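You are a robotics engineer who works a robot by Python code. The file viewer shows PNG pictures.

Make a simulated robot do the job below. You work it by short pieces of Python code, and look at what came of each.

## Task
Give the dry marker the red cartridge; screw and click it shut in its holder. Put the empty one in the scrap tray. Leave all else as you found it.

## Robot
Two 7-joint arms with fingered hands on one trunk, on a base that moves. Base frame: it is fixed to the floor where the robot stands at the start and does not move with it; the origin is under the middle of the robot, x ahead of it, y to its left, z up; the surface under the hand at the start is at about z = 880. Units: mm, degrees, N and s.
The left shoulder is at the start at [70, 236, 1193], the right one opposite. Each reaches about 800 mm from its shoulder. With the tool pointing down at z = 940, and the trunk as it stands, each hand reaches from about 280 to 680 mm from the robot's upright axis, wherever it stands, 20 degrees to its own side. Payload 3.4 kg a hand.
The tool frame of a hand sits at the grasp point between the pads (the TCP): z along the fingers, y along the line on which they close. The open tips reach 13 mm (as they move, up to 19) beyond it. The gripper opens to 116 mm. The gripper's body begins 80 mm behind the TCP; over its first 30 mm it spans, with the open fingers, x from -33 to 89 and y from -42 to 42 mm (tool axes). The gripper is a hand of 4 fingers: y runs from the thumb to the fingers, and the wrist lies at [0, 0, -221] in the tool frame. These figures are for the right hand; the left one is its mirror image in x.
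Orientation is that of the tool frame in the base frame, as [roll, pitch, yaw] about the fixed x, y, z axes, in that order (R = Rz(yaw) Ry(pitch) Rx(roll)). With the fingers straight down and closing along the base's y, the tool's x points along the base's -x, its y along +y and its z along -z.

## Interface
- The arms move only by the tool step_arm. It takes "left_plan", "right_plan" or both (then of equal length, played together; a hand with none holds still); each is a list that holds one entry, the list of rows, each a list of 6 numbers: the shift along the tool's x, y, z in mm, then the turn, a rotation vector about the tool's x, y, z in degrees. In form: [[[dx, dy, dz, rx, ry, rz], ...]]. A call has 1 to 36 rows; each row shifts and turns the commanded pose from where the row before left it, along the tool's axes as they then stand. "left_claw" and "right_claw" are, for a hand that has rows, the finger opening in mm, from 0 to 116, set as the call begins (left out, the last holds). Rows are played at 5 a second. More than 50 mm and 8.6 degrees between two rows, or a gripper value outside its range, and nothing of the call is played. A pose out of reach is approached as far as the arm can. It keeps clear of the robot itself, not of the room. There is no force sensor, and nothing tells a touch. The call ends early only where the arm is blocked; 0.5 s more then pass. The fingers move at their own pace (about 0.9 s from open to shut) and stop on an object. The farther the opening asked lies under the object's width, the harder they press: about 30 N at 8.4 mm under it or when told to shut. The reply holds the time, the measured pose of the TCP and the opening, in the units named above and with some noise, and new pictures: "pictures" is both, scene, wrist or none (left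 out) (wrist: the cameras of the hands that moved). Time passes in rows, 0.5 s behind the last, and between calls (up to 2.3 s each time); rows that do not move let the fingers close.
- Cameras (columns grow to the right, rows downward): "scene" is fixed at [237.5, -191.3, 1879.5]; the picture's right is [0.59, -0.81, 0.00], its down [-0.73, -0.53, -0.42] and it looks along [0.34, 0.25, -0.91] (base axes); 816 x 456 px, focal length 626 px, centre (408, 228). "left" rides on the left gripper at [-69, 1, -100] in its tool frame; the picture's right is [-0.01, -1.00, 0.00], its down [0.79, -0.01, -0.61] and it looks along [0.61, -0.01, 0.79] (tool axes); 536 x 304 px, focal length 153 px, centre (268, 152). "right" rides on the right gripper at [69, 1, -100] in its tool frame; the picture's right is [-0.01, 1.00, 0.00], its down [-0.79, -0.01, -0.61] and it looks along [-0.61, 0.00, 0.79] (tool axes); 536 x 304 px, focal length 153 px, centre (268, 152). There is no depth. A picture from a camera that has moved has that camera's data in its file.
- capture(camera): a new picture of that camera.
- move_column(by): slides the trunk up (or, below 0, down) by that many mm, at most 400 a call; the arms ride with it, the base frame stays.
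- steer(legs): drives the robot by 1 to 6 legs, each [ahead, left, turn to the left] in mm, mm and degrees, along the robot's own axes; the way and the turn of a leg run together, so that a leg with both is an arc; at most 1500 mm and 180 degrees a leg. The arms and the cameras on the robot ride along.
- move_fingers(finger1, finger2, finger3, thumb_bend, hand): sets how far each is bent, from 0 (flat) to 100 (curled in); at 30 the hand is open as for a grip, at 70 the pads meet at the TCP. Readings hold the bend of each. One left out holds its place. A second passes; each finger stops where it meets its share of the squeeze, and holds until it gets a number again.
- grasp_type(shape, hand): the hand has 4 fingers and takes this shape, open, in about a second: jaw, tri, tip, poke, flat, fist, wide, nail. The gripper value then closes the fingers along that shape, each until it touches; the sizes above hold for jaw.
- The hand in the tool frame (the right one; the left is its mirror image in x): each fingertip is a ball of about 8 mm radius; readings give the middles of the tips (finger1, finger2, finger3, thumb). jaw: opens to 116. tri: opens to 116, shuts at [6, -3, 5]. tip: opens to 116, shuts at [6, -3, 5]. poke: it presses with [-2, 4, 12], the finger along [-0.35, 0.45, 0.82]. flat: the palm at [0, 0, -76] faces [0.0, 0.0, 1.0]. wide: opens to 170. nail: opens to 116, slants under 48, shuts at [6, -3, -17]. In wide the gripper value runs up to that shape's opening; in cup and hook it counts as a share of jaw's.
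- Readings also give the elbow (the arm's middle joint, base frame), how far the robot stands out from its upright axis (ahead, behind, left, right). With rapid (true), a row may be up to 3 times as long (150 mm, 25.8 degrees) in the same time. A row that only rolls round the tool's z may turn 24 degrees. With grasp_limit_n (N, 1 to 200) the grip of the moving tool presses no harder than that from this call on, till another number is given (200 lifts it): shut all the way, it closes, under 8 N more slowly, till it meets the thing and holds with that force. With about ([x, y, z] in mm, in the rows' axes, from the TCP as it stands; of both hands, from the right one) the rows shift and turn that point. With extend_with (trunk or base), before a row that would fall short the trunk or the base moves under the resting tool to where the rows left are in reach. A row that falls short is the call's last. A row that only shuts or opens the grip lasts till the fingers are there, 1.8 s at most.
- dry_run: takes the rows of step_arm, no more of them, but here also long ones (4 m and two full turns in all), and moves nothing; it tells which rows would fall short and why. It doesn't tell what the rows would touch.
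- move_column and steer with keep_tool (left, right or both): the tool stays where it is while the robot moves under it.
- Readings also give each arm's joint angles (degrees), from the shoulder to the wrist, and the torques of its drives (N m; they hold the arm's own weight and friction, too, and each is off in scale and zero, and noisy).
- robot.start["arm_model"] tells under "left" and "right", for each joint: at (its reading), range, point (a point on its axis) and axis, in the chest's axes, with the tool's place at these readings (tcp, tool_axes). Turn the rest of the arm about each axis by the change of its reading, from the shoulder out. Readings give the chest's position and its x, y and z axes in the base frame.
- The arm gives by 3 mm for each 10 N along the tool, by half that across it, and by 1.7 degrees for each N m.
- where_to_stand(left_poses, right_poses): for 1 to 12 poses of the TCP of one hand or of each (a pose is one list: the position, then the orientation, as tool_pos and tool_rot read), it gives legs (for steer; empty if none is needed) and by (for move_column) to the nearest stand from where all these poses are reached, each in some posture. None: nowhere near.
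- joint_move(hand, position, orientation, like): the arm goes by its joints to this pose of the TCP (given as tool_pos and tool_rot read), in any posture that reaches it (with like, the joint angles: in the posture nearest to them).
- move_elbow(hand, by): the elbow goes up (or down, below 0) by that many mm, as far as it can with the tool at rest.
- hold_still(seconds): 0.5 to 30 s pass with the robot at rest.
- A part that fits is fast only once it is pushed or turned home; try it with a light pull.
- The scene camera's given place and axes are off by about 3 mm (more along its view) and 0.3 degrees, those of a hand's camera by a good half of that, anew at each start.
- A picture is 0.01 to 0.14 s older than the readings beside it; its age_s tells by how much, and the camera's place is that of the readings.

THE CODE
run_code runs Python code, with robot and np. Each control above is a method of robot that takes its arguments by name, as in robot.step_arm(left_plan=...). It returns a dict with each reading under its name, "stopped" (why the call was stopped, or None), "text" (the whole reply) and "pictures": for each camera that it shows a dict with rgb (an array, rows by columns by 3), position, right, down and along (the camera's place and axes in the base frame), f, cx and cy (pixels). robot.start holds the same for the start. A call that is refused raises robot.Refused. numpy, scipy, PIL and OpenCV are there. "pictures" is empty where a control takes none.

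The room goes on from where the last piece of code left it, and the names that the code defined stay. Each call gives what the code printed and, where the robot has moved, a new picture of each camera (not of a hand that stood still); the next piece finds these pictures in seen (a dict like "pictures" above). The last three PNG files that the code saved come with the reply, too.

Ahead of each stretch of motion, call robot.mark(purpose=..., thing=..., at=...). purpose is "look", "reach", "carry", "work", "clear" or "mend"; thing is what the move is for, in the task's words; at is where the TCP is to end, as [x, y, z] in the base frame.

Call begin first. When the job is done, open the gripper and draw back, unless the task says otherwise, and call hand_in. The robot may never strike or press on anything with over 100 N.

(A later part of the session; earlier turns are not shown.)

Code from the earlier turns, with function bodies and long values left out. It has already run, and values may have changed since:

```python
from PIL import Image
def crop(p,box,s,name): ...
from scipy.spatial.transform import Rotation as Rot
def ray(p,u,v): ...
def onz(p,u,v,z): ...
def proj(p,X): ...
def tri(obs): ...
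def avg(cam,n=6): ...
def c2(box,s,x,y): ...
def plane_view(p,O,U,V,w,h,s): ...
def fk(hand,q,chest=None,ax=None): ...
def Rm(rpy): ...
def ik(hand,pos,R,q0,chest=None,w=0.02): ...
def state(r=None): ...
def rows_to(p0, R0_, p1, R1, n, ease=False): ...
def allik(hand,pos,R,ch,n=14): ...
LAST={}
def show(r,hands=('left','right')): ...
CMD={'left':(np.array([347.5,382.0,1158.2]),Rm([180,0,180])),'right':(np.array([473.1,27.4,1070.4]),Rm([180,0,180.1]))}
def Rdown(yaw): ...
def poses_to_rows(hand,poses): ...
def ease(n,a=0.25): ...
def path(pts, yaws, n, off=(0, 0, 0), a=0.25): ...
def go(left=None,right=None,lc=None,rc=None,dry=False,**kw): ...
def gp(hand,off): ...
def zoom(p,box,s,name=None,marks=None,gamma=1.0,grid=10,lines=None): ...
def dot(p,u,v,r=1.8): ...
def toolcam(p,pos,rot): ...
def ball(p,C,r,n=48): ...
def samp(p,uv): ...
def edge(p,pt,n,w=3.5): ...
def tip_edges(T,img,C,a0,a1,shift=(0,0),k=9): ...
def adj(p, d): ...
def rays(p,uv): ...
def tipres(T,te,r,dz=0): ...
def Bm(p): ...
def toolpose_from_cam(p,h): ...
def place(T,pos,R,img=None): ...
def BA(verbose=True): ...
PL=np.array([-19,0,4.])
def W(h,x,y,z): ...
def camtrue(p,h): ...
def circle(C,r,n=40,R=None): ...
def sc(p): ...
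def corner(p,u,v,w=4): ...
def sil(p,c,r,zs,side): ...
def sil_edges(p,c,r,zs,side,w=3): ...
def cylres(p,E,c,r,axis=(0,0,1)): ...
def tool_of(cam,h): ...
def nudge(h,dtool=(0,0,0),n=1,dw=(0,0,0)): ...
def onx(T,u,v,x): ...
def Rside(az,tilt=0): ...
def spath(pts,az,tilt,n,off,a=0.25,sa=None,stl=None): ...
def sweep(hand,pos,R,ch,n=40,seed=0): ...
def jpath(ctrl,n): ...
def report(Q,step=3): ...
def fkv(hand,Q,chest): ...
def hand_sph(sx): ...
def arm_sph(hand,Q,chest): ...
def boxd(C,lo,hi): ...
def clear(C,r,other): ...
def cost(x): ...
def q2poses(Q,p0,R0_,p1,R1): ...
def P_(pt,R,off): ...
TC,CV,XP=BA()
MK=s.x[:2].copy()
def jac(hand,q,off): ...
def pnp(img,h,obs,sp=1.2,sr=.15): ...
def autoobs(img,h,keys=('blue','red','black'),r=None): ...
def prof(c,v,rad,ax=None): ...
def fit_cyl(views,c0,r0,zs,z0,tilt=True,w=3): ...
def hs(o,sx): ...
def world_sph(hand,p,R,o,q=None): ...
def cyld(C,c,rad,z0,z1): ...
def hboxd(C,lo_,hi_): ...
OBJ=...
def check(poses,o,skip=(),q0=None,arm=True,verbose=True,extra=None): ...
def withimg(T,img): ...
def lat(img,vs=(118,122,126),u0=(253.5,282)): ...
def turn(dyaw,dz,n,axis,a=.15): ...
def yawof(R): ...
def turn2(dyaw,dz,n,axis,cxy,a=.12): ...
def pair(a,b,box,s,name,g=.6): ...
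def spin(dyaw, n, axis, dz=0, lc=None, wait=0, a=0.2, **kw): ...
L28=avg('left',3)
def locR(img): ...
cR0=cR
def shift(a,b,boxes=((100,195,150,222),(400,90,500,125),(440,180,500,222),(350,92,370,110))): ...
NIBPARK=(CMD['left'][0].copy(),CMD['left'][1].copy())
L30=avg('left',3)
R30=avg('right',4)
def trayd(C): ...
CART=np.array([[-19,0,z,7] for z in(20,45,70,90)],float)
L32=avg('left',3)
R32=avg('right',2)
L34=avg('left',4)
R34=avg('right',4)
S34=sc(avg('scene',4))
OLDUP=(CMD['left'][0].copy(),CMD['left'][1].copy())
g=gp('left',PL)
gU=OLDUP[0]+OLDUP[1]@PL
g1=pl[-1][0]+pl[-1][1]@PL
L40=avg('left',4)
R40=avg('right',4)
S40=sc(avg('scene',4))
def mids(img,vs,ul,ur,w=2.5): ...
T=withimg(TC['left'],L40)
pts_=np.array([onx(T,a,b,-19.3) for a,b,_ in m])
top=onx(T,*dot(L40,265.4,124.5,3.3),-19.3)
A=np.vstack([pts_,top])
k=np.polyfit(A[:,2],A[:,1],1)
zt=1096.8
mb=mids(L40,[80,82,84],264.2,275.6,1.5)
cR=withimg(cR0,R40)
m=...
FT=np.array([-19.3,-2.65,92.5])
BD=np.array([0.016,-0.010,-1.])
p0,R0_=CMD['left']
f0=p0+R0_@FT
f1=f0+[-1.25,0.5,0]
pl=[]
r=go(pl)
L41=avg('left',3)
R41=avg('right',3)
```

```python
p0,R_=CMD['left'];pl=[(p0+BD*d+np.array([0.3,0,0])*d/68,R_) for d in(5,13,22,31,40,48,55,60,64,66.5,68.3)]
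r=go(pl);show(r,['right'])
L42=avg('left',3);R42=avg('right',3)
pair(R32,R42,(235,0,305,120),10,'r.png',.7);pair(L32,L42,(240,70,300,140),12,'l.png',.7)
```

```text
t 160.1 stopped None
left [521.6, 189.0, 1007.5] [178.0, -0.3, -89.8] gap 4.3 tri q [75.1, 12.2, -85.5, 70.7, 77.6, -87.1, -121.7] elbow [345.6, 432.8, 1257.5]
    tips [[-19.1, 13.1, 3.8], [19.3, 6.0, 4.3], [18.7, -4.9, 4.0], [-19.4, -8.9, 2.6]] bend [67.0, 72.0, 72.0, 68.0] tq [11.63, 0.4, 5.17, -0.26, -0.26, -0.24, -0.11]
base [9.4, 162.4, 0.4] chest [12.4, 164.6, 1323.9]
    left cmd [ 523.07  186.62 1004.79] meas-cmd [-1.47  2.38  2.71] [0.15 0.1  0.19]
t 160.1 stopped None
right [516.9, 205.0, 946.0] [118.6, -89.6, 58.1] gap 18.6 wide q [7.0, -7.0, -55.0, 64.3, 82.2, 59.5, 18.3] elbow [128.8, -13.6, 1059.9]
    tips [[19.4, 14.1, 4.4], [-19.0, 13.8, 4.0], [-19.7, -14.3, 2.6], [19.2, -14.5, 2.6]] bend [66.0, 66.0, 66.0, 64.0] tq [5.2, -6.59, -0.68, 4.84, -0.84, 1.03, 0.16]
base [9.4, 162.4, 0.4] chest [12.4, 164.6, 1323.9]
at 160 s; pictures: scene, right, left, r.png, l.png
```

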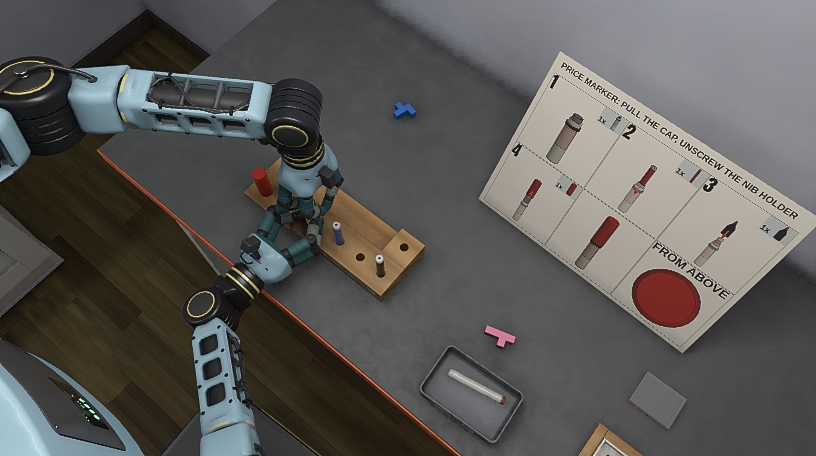

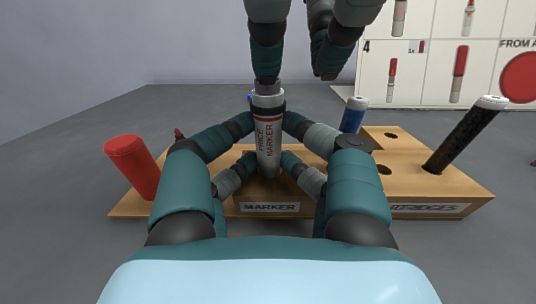

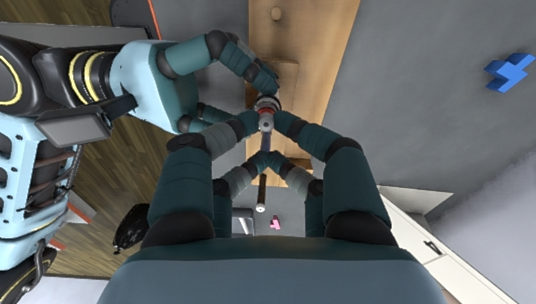

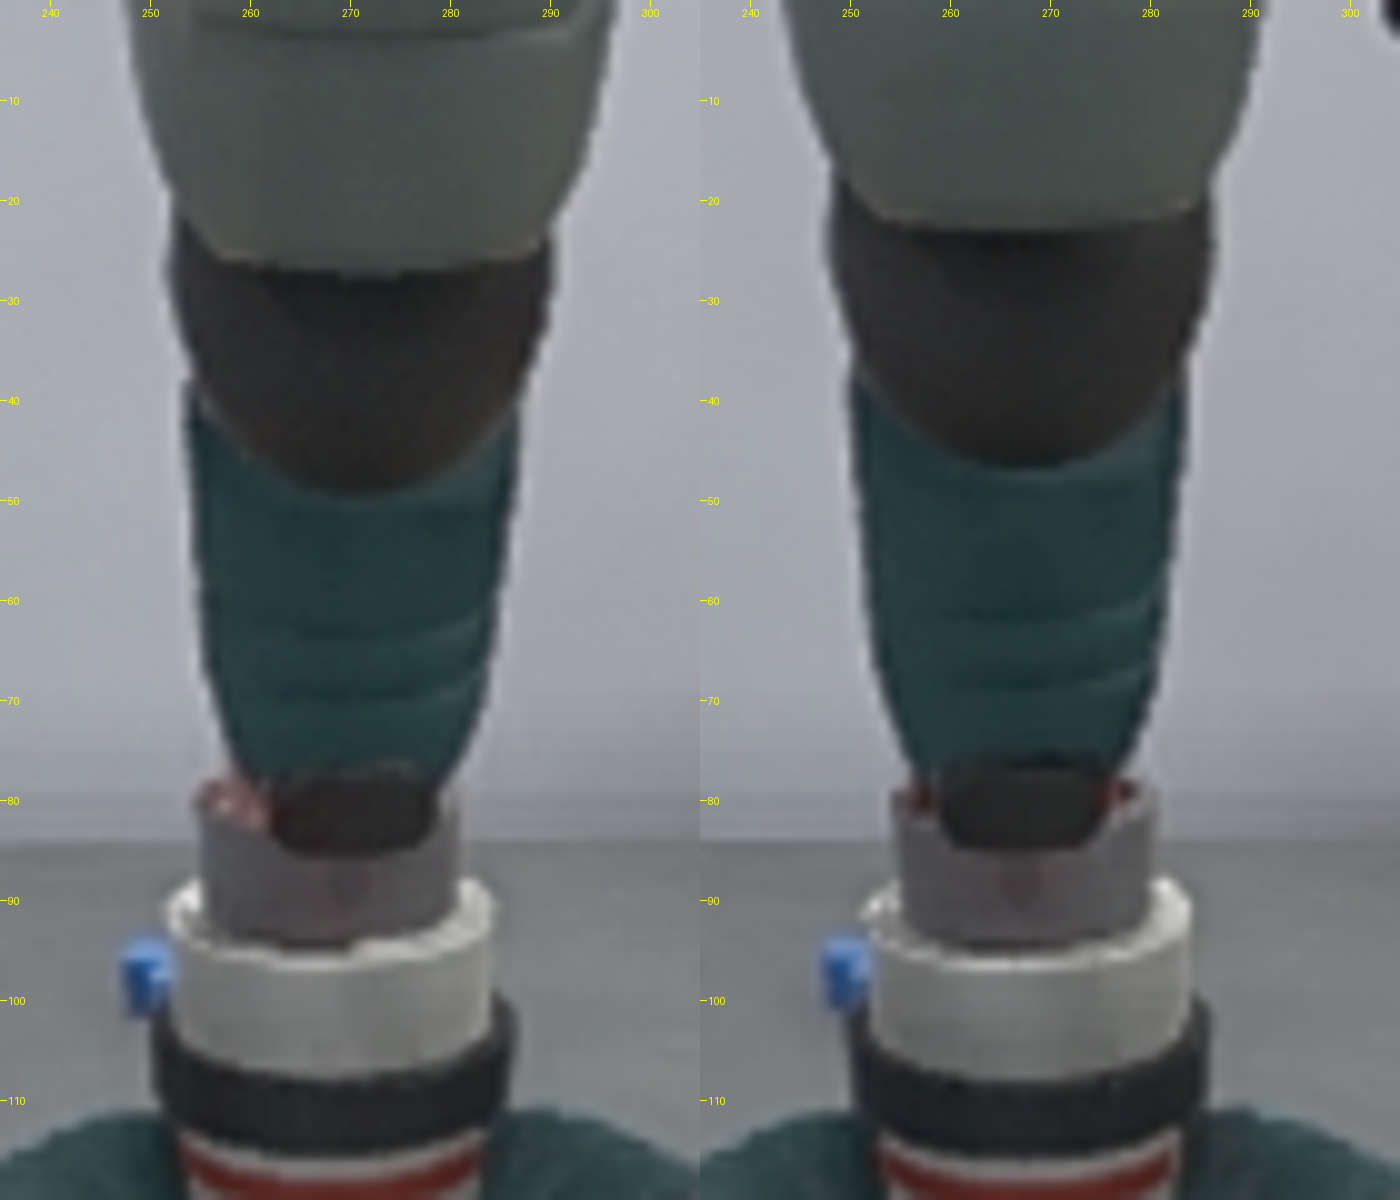

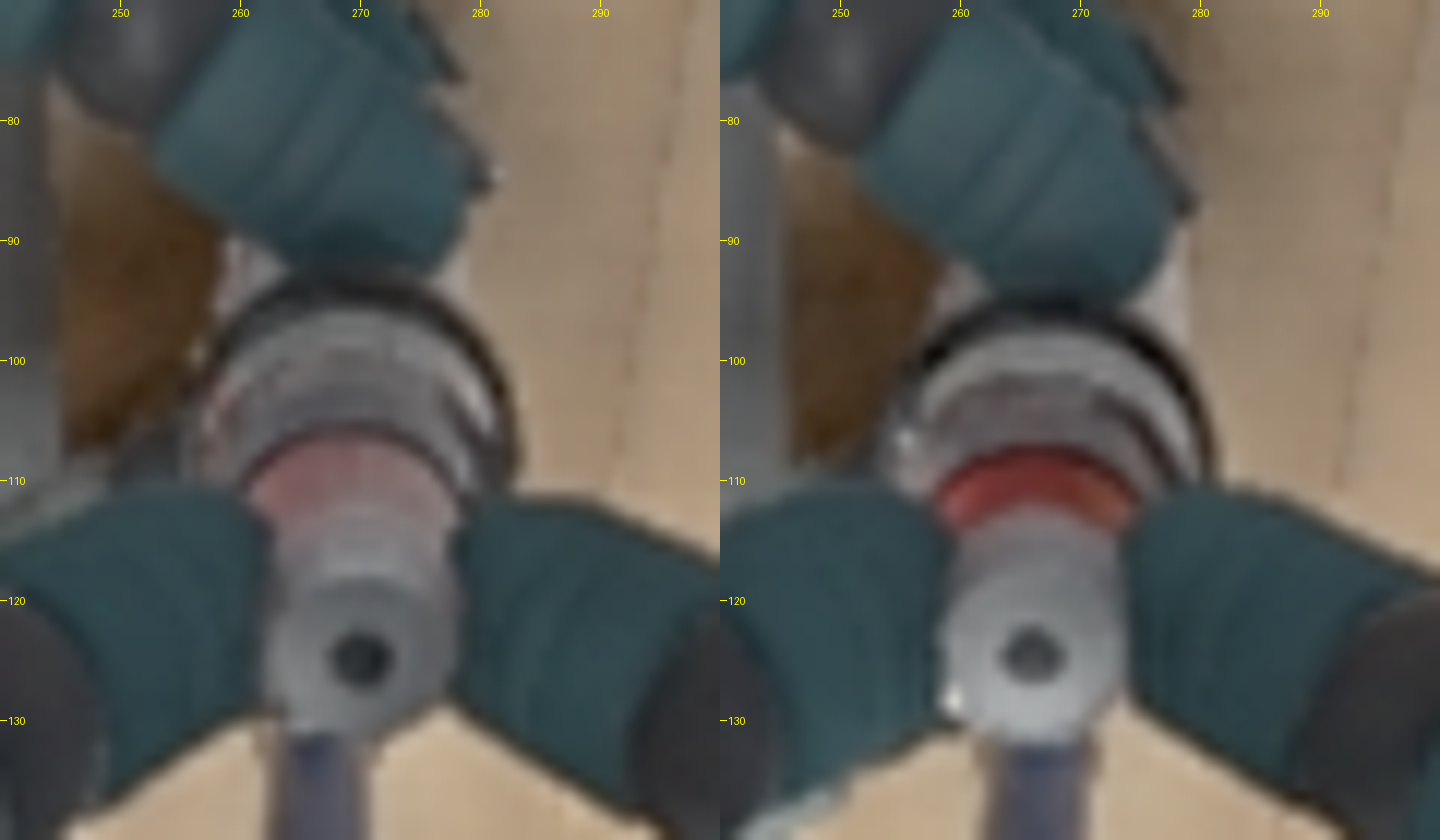

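```python
robot.mark(purpose='clear',thing="the red cartridge in the barrel",at=[521,188,1030])
r=go([CMD['left']],lc=36)
OBJ['marker']=lambda C:np.minimum(cyld(C,MK,12,885,989),cyld(C,MK,8,980,1010));OBJ.pop('red')
def blend(poses,R_from,R_ref,frac=.4):
    d=Rot.from_matrix(R_from@R_ref.T).as_rotvec();n=len(poses);out=[]
    for i,(p,R) in enumerate(poses):
        Rn=Rot.from_rotvec(d*max(0,1-(i+1)/(n*frac))).as_matrix()@R;out.append((p+R@PL-Rn@PL,Rn))
    return out
g=gp('left',PL);gN=NIBPARK[0]+NIBPARK[1]@(PL+[0.4,0.1,0])+[0,0,0.5]
pl=path([g,g+[0,2,24],W('left',548,258,1030),[gN[0]-1,gN[1]-4,975],gN+[0,0,45],gN+[0,0,15]],(-90,-25),15,PL,a=.25)
pl=blend(pl,CMD['left'][1],Rdown(-90))+path([gN+[0,0,15],gN],(-25,-25),3,PL)
check(pl,36);go(pl,dry=True)
robot.mark(purpose='reach',thing="the nib holder",at=[588,298,902])
r=go(pl)
L43=avg('left',3);R43=avg('right',3)
pair(R30,R43,(235,20,305,120),10,'r.png',.7);pair(L30,L43,(235,80,305,160),10,'l.png',.5)
```

```text
t 161.5 stopped None
left [521.0, 188.6, 1005.7] [178.0, -0.4, -89.9] gap 35.7 tri q [75.0, 12.3, -85.5, 70.7, 77.5, -86.9, -121.8] elbow [343.6, 432.1, 1254.5]
    tips [[-18.4, 26.3, 5.3], [19.0, 26.6, 5.1], [18.7, -25.6, 5.4], [-18.2, -25.9, 5.0]] bend [57.0, 58.0, 58.0, 58.0] tq [13.07, -0.28, 6.44, 0.96, 0.15, -0.17, -0.04]
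base [9.4, 162.4, 0.4] chest [12.4, 164.6, 1323.9]
    left cmd [ 523.07  186.62 1004.79] meas-cmd [-2.07  1.98  0.91] [0.05 0.1  0.09]
{'ik_err': (-0.0, 2), 'H': (25.5, 0), 'blue': (27.5, 0), 'black': (100.7, 0), 'cap': (28.1, 11), 'marker': (7.3, 0), 'block': (29.0, 17), 'plate': (3.4, 17), 'table': (8.9, 17), 'nib': (5.9, 15), 'tray': (273.1, 0)} q end [ 66.  14. -84.  46.  73. -74. -81.]
left_plan 18 max step 23.7 5.3
every row is in reach
left fingertips at the last pose, as now bent (base frame): [[559.0, 282.0, 897.0], [594.0, 266.0, 897.0], [616.0, 313.0, 897.0], [581.0, 329.0, 897.0]]
t 165.5 stopped None
left [587.5, 298.3, 901.5] [179.9, 0.2, -25.4] gap 35.7 tri q [67.0, 13.2, -85.6, 46.0, 74.3, -74.0, -81.3] elbow [330.4, 437.8, 1215.6]
    tips [[-18.4, 26.3, 5.3], [19.0, 26.6, 5.1], [18.7, -25.6, 5.4], [-18.2, -25.9, 5.0]] bend [57.0, 58.0, 58.0, 58.0] tq [12.96, -0.36, 4.6, 0.42, 0.06, -0.06, 0.0]
base [9.4, 162.4, 0.4] chest [13.8, 165.4, 1320.1]
    left cmd [589.04 296.41 900.5 ] meas-cmd [-1.54  1.89  1.  ] [-0.01  0.22 -0.4 ]
at 166 s; pictures: scene, left, r.png, l.png
```

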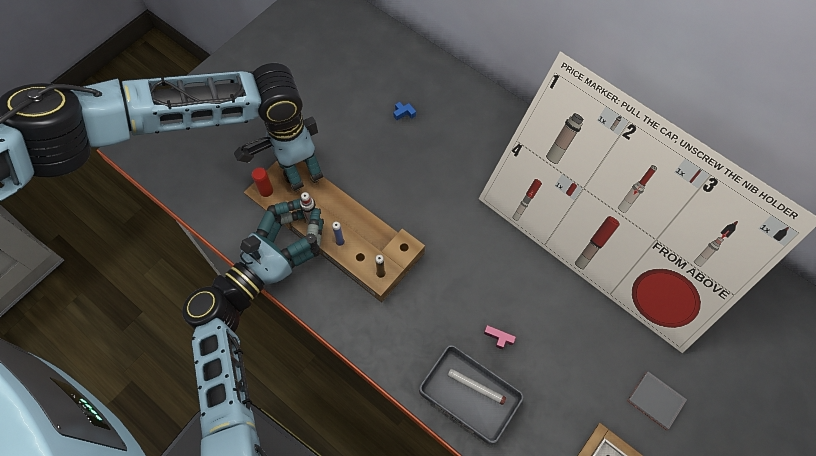

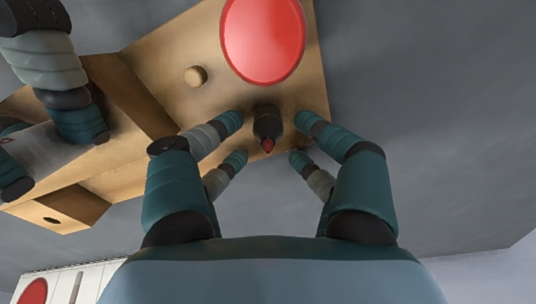

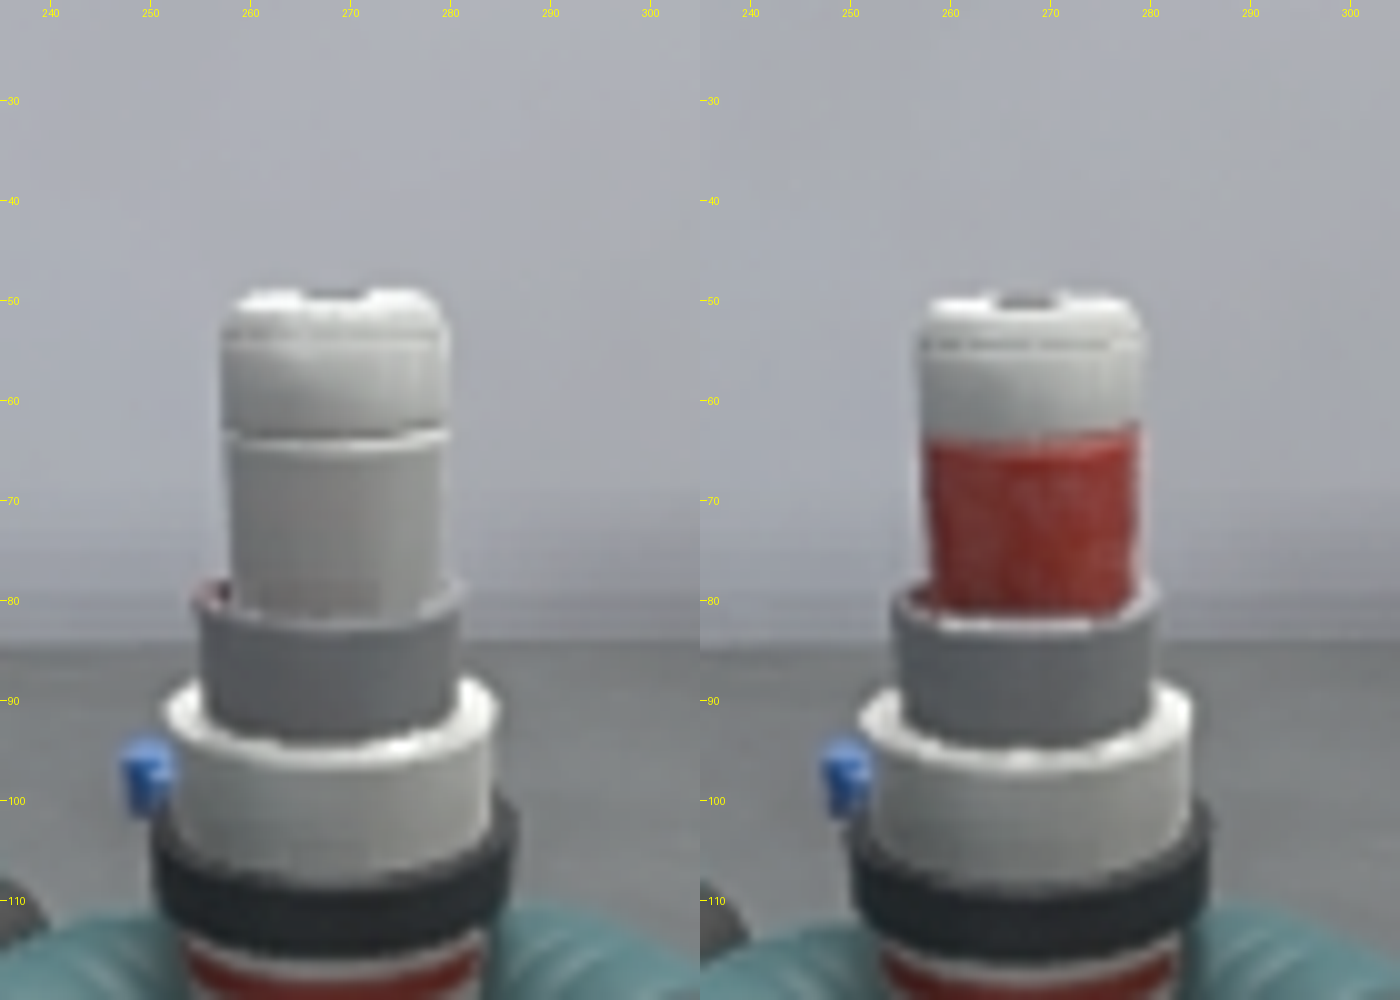

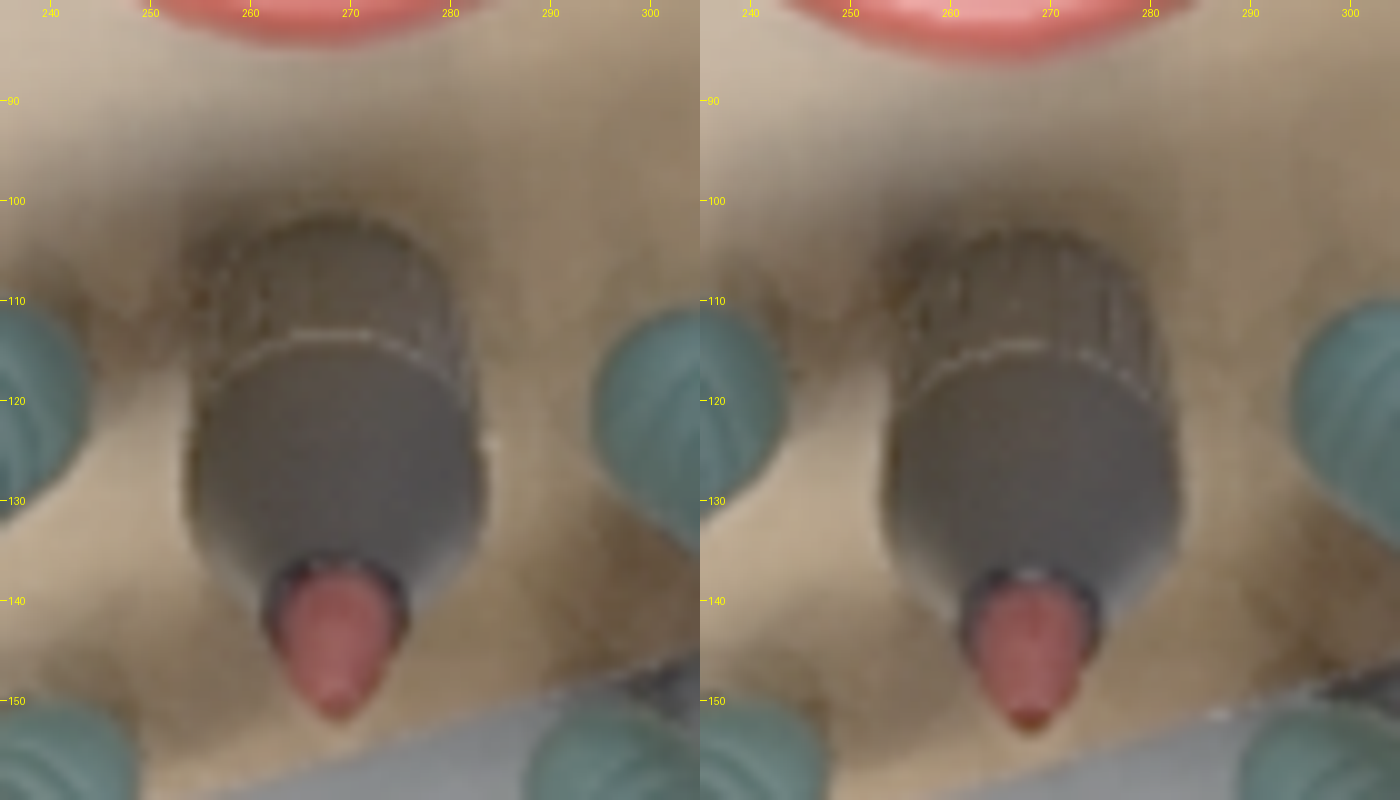

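```python
pl=nudge('left',(1.3,0.3,0));pl+=[pl[-1]]*7
r=go(pl,lc=0)
L44=avg('left',3)
pair(L28,L44,(235,80,305,160),10,'l.png',.5)
```

```text
t 167.8 stopped None
left [589.2, 297.1, 900.4] [179.9, 0.2, -25.4] gap 11.1 tri q [67.0, 12.5, -85.5, 44.8, 74.3, -73.8, -81.8] elbow [330.2, 434.7, 1213.5]
    tips [[-18.9, 17.0, 3.7], [18.7, 3.9, 3.9], [19.3, -4.9, 4.4], [-19.2, -12.4, 2.1]] bend [64.0, 72.0, 71.0, 65.0] tq [14.12, -0.1, 4.6, 0.9, 0.14, -0.15, -0.03]
base [9.4, 162.4, 0.4] chest [13.7, 165.4, 1320.1]
    left cmd [590.09 295.59 900.5 ] meas-cmd [-0.89  1.51 -0.1 ] [-0.01  0.22 -0.4 ]
at 168 s; pictures: scene, left, l.png
```

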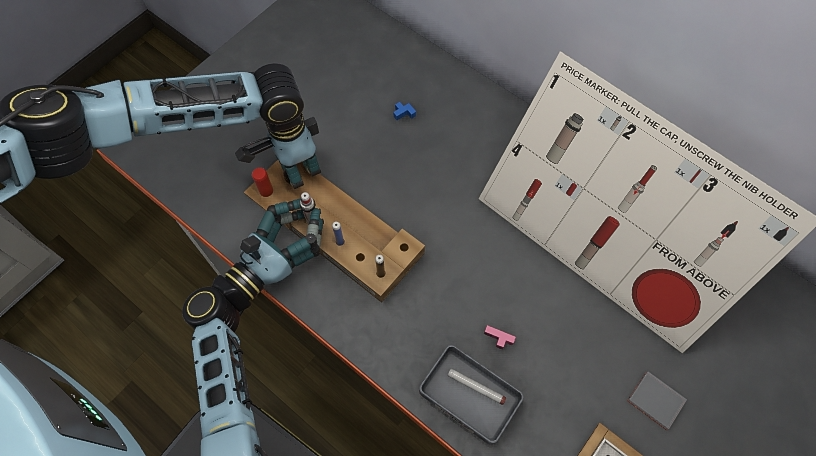

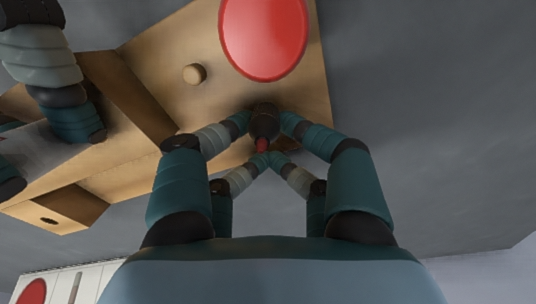

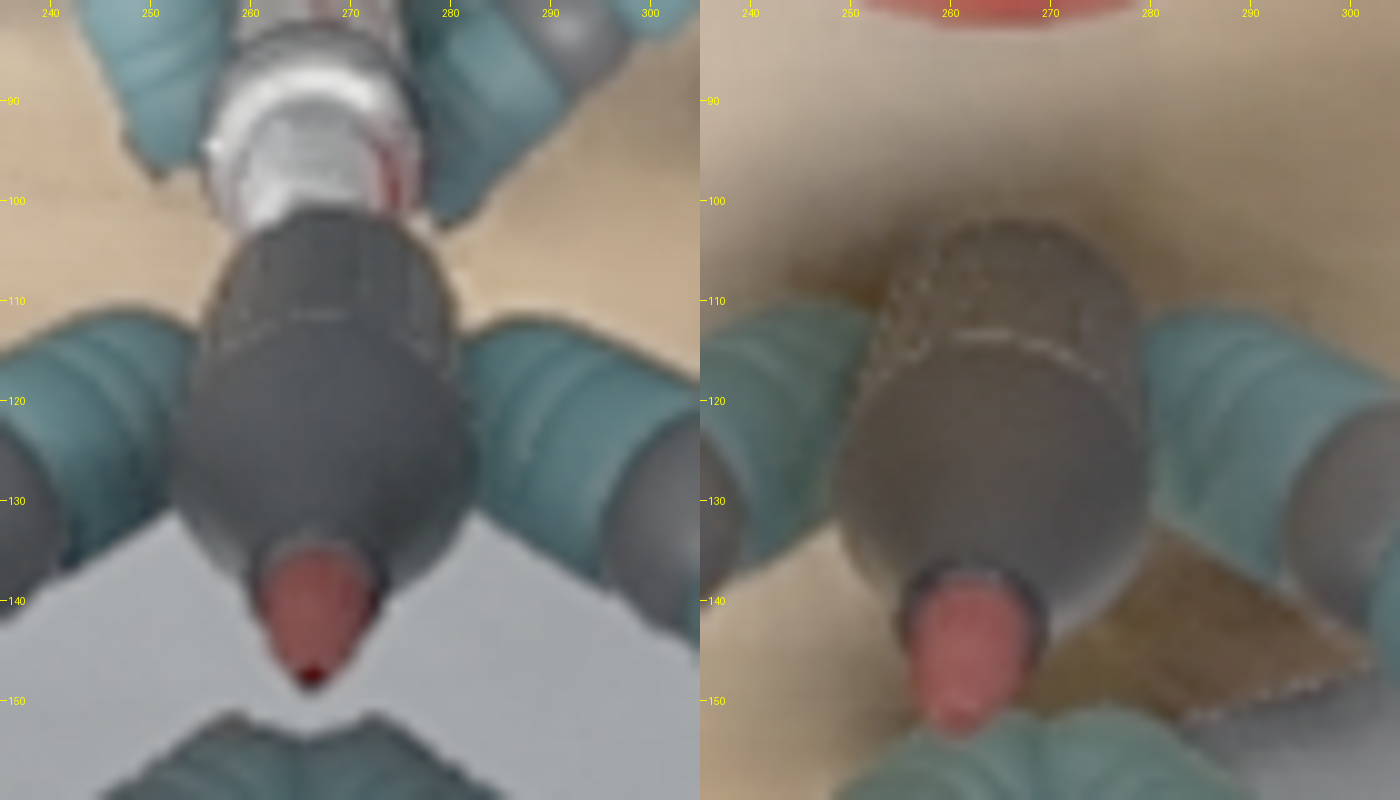

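```python
OBJ.pop('nib')
g=gp('left',PL);NB=np.array([-18.6,2.2,17.0])   # centre of the nib holder's base in the tool frame
BX=np.array([519.0,205.9])                       # barrel mouth
gE=W('left',*BX,1015.5)-Rdown(90)@(NB-PL)
pl=path([g,g+[0,0,25]],(-25,-25),3,PL)[:-1]
pl+=path([pl[-1][0]+pl[-1][1]@PL,g+[-2,-4,75],W('left',550,262,1030),gE+[4,8,12],gE],(-25,90),17,PL,a=.2)
check(pl,14,extra=np.array([[-19,1,8,11]]));go(pl,dry=True)
robot.mark(purpose='carry',thing="the nib holder, onto the barrel's thread",at=[517,225,1012])
r=go(pl)
L45=avg('left',4);R45=avg('right',4);S45=sc(avg('scene',4))
zoom(R45,(215,0,325,120),9,'r.png',gamma=.6);zoom(L45,(235,75,305,160),12,'l.png',gamma=.55);zoom(S45,(270,150,350,230),12,'s.png',gamma=.7)
```

```text
{'ik_err': (-0.0, 5), 'H': (36.4, 2), 'blue': (57.9, 18), 'black': (139.0, 18), 'cap': (24.8, 5), 'marker': (3.5, 18), 'block': (35.5, 0), 'plate': (5.9, 0), 'table': (11.4, 0), 'tray': (313.8, 18)} q end [ 71.  21. -76.  82.  71. -94.  58.]
left_plan 19 max step 16.1 7.9
every row is in reach
left fingertips at the last pose, as now bent (base frame): [[534.0, 206.0, 1028.0], [521.0, 244.0, 1028.0], [512.0, 244.0, 1028.0], [505.0, 206.0, 1029.0]]
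t 172.1 stopped None
left [517.0, 226.6, 1031.6] [-179.7, 0.0, 89.9] gap 11.1 tri q [71.3, 20.1, -76.5, 81.3, 71.7, -94.0, 58.2] elbow [334.1, 467.7, 1242.6]
    tips [[-19.4, 15.5, 4.2], [18.7, 3.9, 3.9], [19.3, -4.9, 4.4], [-17.7, -12.4, 2.8]] bend [64.0, 72.0, 71.0, 65.0] tq [12.11, -0.28, 7.0, 1.24, 0.21, -0.07, -0.02]
base [9.4, 162.4, 0.4] chest [13.4, 164.9, 1321.7]
    left cmd [ 518.3  224.2 1031.1] meas-cmd [-1.3  2.4  0.5] [ 0.   0.3 -0.1]
at 172 s; pictures: scene, right, left, r.png, l.png, s.png
```

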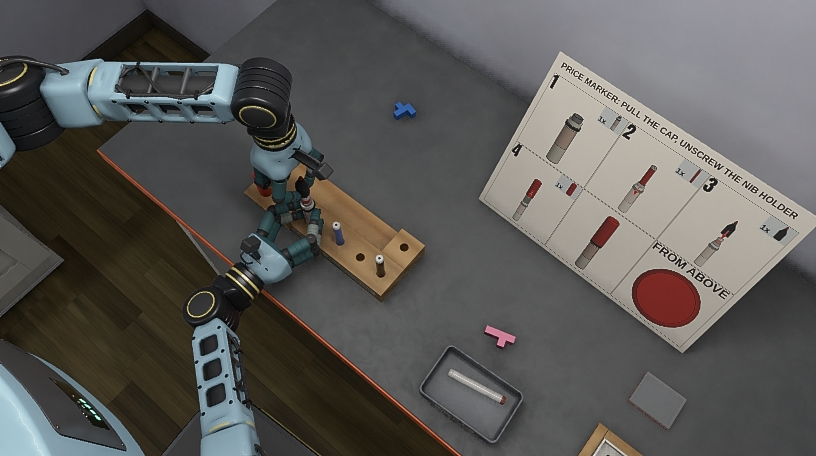

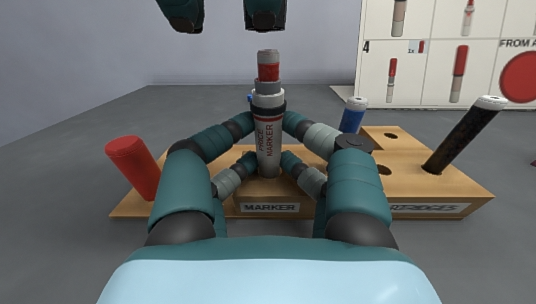

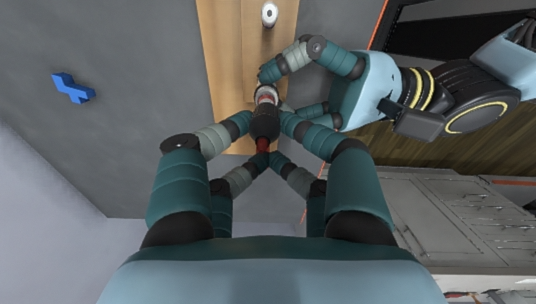

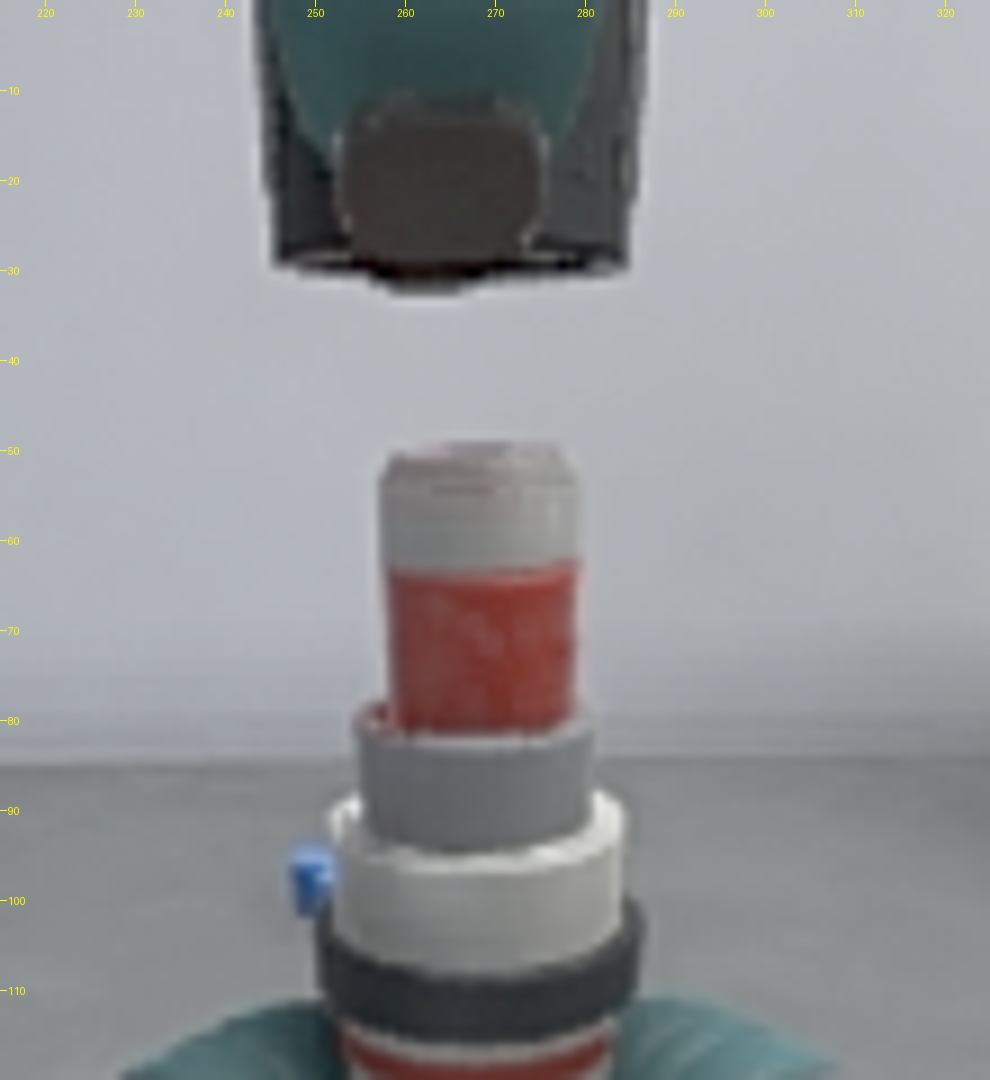

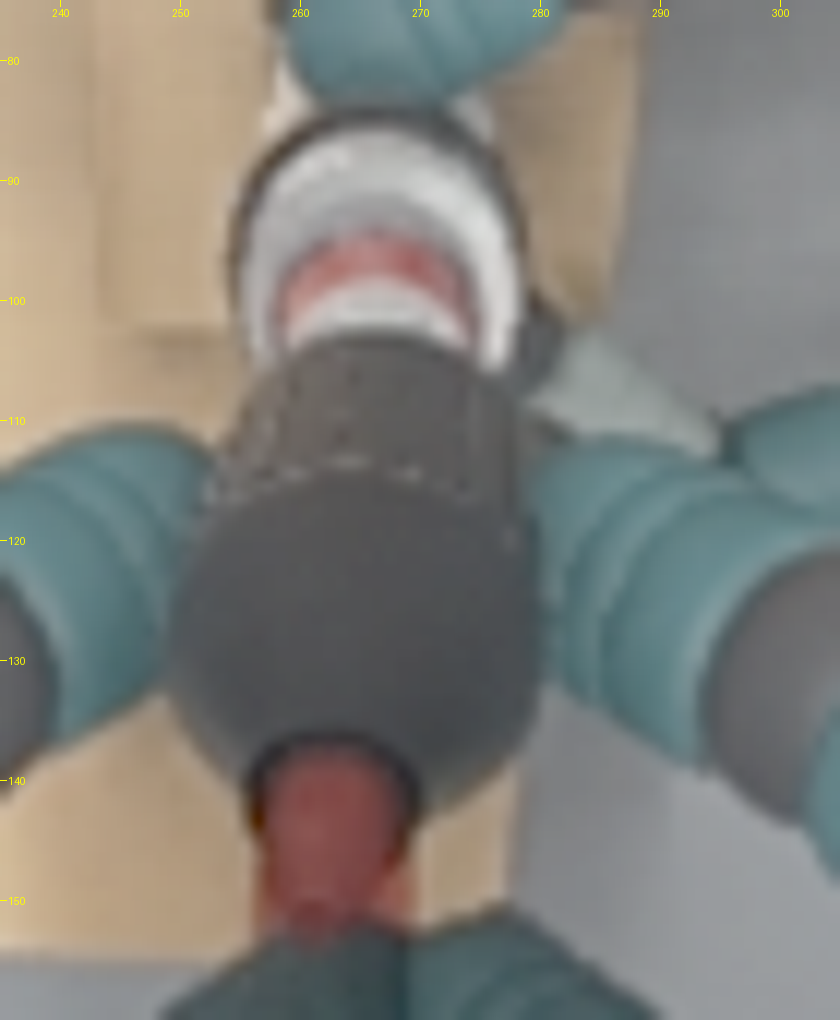

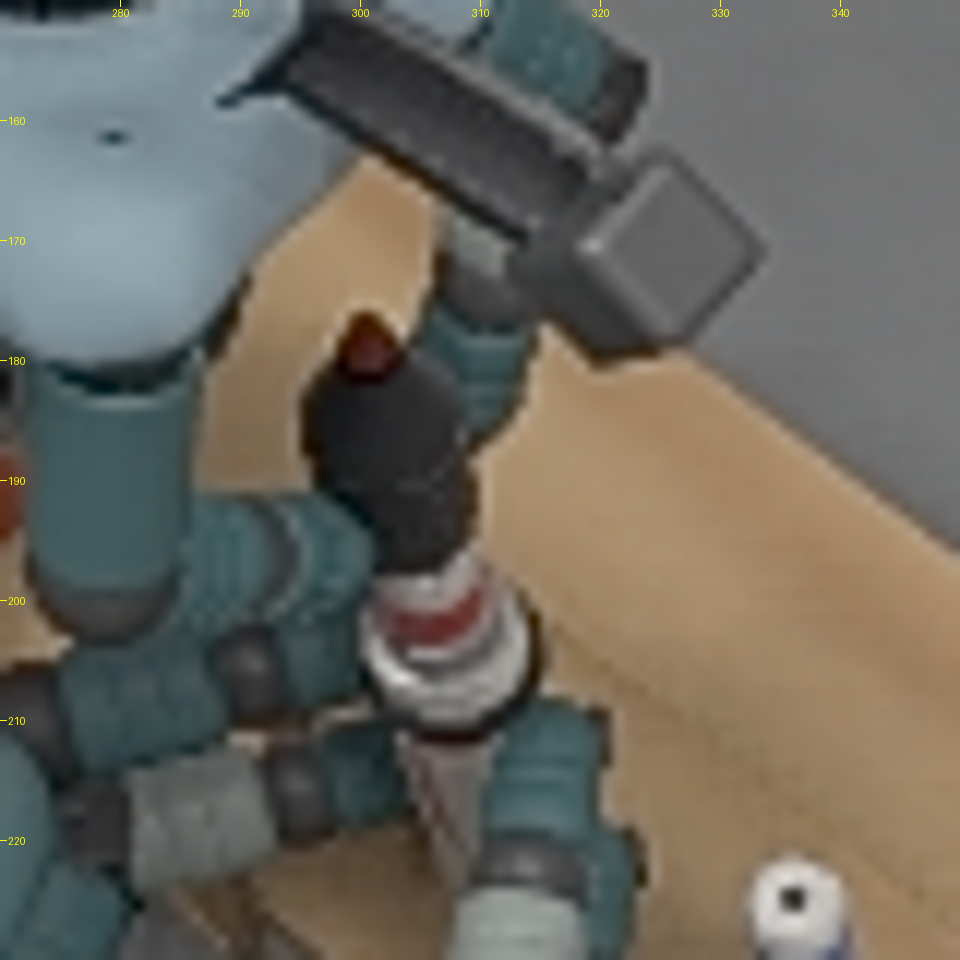

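```python
print(OBJ.keys())
print({k:v for k,v in LAST.items() if k not in('pictures','text')})
A=zoom(R45,(200,0,336,200),4,gamma=.7);B=zoom(L45,(200,40,336,240),4,gamma=.7)
im=Image.new('RGB',(A.width*2,A.height));im.paste(A,(0,0));im.paste(B,(A.width,0));im.save('a.png')
Image.fromarray(S45['rgb']).save('s.png')
im=Image.new('RGB',(536*2,304));im.paste(Image.fromarray(R45['rgb']),(0,0));im.paste(Image.fromarray(L45['rgb']),(536,0));im.save('b.png')
```

```text
dict_keys(['blue', 'black', 'cap', 'marker', 'block', 'plate', 'table', 'tray'])
{'stopped': None, 'time': 172.1, 'left_tool_pos': [517.0, 226.6, 1031.6], 'left_tool_rot': [-179.7, 0.0, 89.9], 'left_finger_gap': 11.1, 'left_shape': 'tri', 'left_bend': [64.0, 72.0, 71.0, 65.0], 'left_fingertips': [[-19.4, 15.5, 4.2], [18.7, 3.9, 3.9], [19.3, -4.9, 4.4], [-17.7, -12.4, 2.8]], 'left_joint angles': [71.3, 20.1, -76.5, 81.3, 71.7, -94.0, 58.2], 'left_joint torques': [12.11, -0.28, 7.0, 1.24, 0.21, -0.07, -0.02], 'left_elbow': [334.1, 467.7, 1242.6], 'right_tool_pos': [515.3, 204.7, 948.2], 'right_tool_rot': [125.0, -89.8, 51.8], 'right_finger_gap': 18.6, 'right_shape': 'wide', 'right_bend': [66.0, 66.0, 66.0, 64.0], 'right_fingertips': [[19.4, 14.1, 4.4], [-19.0, 13.8, 4.0], [-19.7, -14.3, 2.6], [19.4, -15.0, 3.2]], 'right_joint angles': [6.8, -6.8, -54.9, 65.2, 82.3, 59.4, 17.9], 'right_joint torques': [4.68, -6.79, -0.85, 4.17, -0.53, 0.35, 0.05], 'right_elbow': [130.5, -17.3, 1058.3], 'trunk travel left (down, up)': [-828.0, 112.0], 'robot x, y, heading': [9.4, 162.4, 0.4], 'stands out': [565.0, 263.0, 375.0, 294.0], 'chest position': [13.4, 164.9, 1321.7], 'chest axes': [[1.0, 0.0032, -0.0028], [-0.0032, 1.0, -0.0005], [0.0028, 0.0005, 1.0]], "left joints allow a turn about the tool's z of": [230.0, -130.0], "right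 joints allow a turn about the tool's z of": [150.0, -10.0]}
at 172 s; pictures: a.png, s.png, b.png
```

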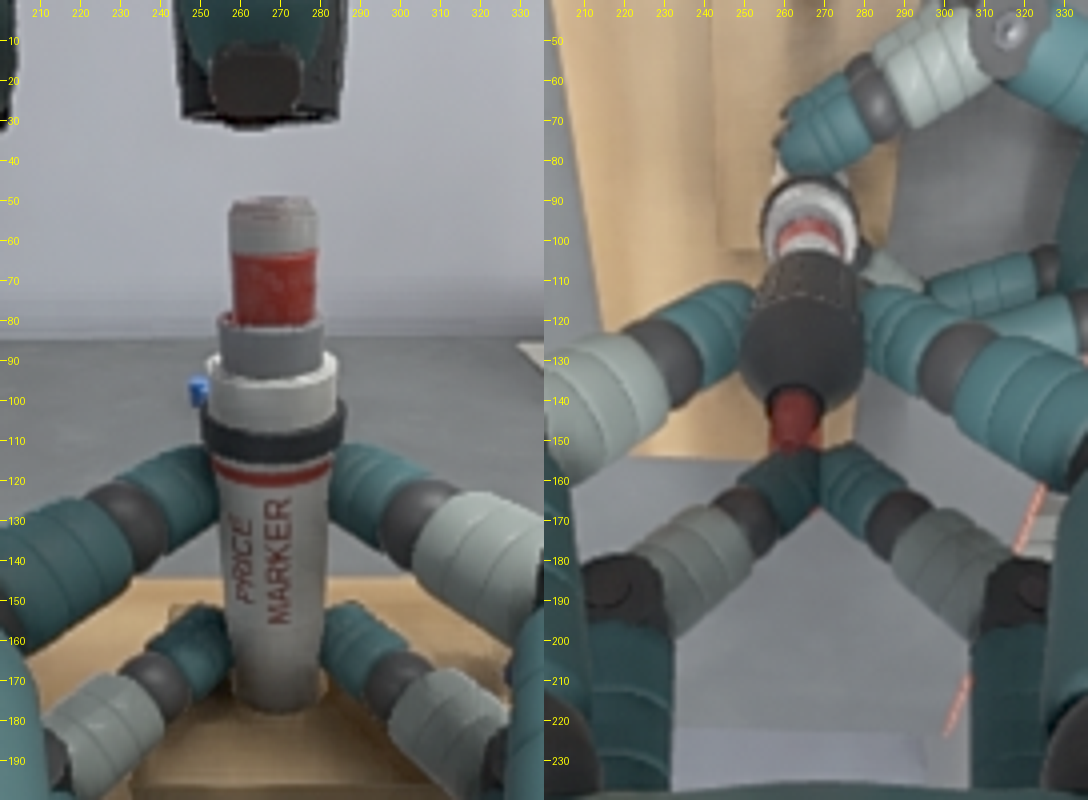

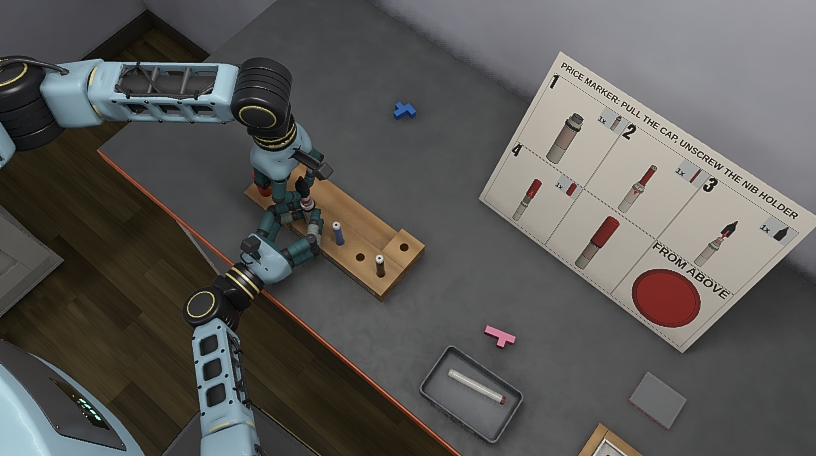

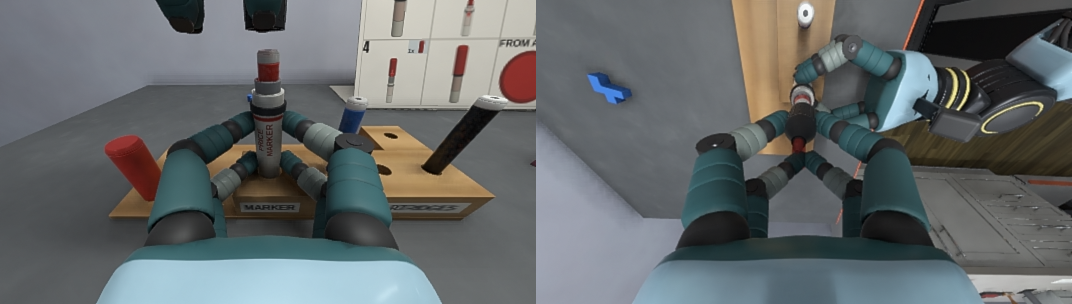

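```python
Ra=avg('right',6);La=avg('left',6)
print('H view nib base',mids(Ra,[4,10,16,22,27],lambda v:243.5+v*.07,lambda v:287-v*.06))
print('H view cart',mids(Ra,[54,58,62,68,74],257.5,279))
print('H view boss',mids(Ra,[82,85,88],255,281))
print('H view neck',mids(Ra,[95,98],252,284))
print('H view barrel',mids(Ra,[135,140,145,150],255.5,281))
A=zoom(Ra,(230,0,306,110),8,gamma=.6);B=zoom(La,(230,70,306,180),8,gamma=.6)
im=Image.new('RGB',(A.width*2,A.height));im.paste(A,(0,0));im.paste(B,(A.width,0));im.save('a.png')
print(TC['left'])
```

```text
H view nib base [[265.13   4.    43.74]
 [265.38  10.    43.04]
 [264.98  16.    41.92]
 [265.43  22.    40.79]
 [265.08  27.    39.69]]
H view cart [[268.17  54.    22.25]
 [268.19  58.    22.2 ]
 [268.35  62.    22.42]
 [268.4   68.    20.91]
 [268.5   74.    20.72]]
H view boss [[267.74  82.    26.6 ]
 [267.43  85.    25.05]
 [267.93  88.    25.56]]
H view neck [[268.08  95.    32.15]
 [267.21  98.    33.76]]
H view barrel [[268.47 135.    27.05]
 [268.45 140.    26.81]
 [268.73 145.    25.75]
 [268.65 150.    25.29]]
{'position': array([-69.03,   1.26, -99.83]), 'right': array([-0.01, -1.  ,  0.  ]), 'down': array([ 0.79, -0.01, -0.61]), 'along': array([ 0.61, -0.01,  0.79]), 'f': 152.8, 'cx': 268.0, 'cy': 152.0, 'age_s': 0.048, 'rgb': array([[[ 91,  95, 100],
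        [ 91,  95,  99],
        [ 91,  96, 100],
        ...,
        [ 62,  65,  70],
        [ 62,  64,  69],
        [ 60,  62,  68]],

       [[ 92,  96, 100],
        [ 92,  96, 100],
        [ 92,  96,  99],
        ...,
        [ 62,  65,  70],
        [ 60,  63,  68],
        [ 57,  60,  64]],

       [[ 92,  96,  99],
        [ 92,  97, 100],
        [ 91,  96, 100],
        ...,
        [ 60,  63,  68],
        [ 55,  58,  62],
        [ 50,  53,  58]],

       ...,

       [[134, 138, 151],
        [135, 139, 152],
        [134, 139, 152],
        ...,
        [134, 136, 138],
        [132, 135, 137],
        [132, 136, 138]],

       [[134, 138, 151],
        [135, 140, 152],
        [135, 139, 152],
        ...,
        [132, 136, 139],
        [130, 135, 138],
        [132, 138, 140]],

       [[134, 138, 151],
        [135, 138, 151],
        [135, 140, 152],
        ...,
        [132, 137, 140],
        [130, 135, 138],
        [132, 137, 140]]], shape=(304, 536, 3), dtype=uint8), 'sd': array([0., 0., 0.])}
at 172 s; pictures: a.png
```

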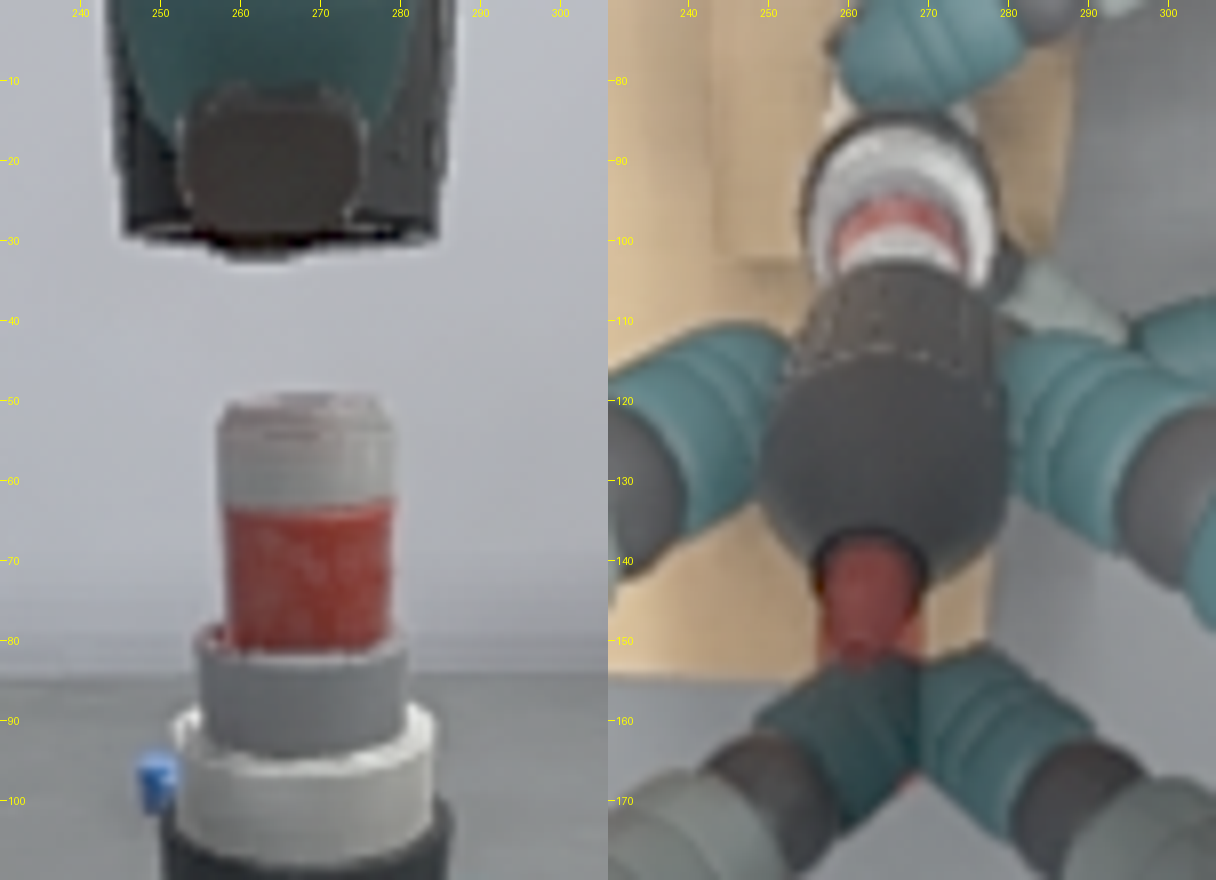

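```python
T=withimg(TC['left'],La)
print('ring',mids(La,[94,96,98],254.3,278.6))
print('nib ribs',mids(La,[108,110],255.5,277))
print('nib wide',mids(La,[126,128,130,132],249.3,280))
print('nib root',mids(La,[141,143,145],255.7,270))
for nm,uv in dict(ring=(266.4,96),cart=(266.3,101),base=(265.9,110),wide=(264.7,129),root=(262.8,143),tip=(261.5,151)).items():
    print(nm,onx(T,*uv,-19).round(2))
c=withimg(cR0,Ra)
for nm,uv in dict(nb=(265.2,27),nb2=(265.2,8),cart=(268.2,54),boss=(267.8,85),bar=(268.45,135),bar2=(268.7,150),foot=(269,170)).items():
    print(nm,onx(c,*uv,519).round(2))
pair(Ra,R43,(225,0,311,190),5,'a.png')
```

```text
ring [[265.57  94.    23.03]
 [265.58  96.    23.45]
 [266.62  98.    22.56]]
nib ribs [[267.08 108.    23.48]
 [266.35 110.    23.4 ]]
nib wide [[264.83 126.    31.45]
 [264.85 128.    31.32]
 [264.15 130.    32.1 ]
 [263.89 132.    32.32]]
nib root [[262.67 141.    15.35]
 [262.92 143.    15.36]
 [262.82 145.    13.65]]
ring [-19.     2.36  60.92]
cart [-19.     2.33  45.81]
base [-19.     2.47  23.7 ]
wide [-19.     2.92  -9.06]
root [-19.     3.74 -25.82]
tip [-19.     4.23 -33.57]
nb [ 519.    207.23 1019.25]
nb2 [ 519.    207.1  1026.47]
cart [ 519.    205.76 1007.38]
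boss [519.   206.13 990.76]
bar [519.   205.94 953.76]
bar2 [519.   205.82 939.02]
foot [519.   205.66 915.5 ]
at 172 s; pictures: a.png
```

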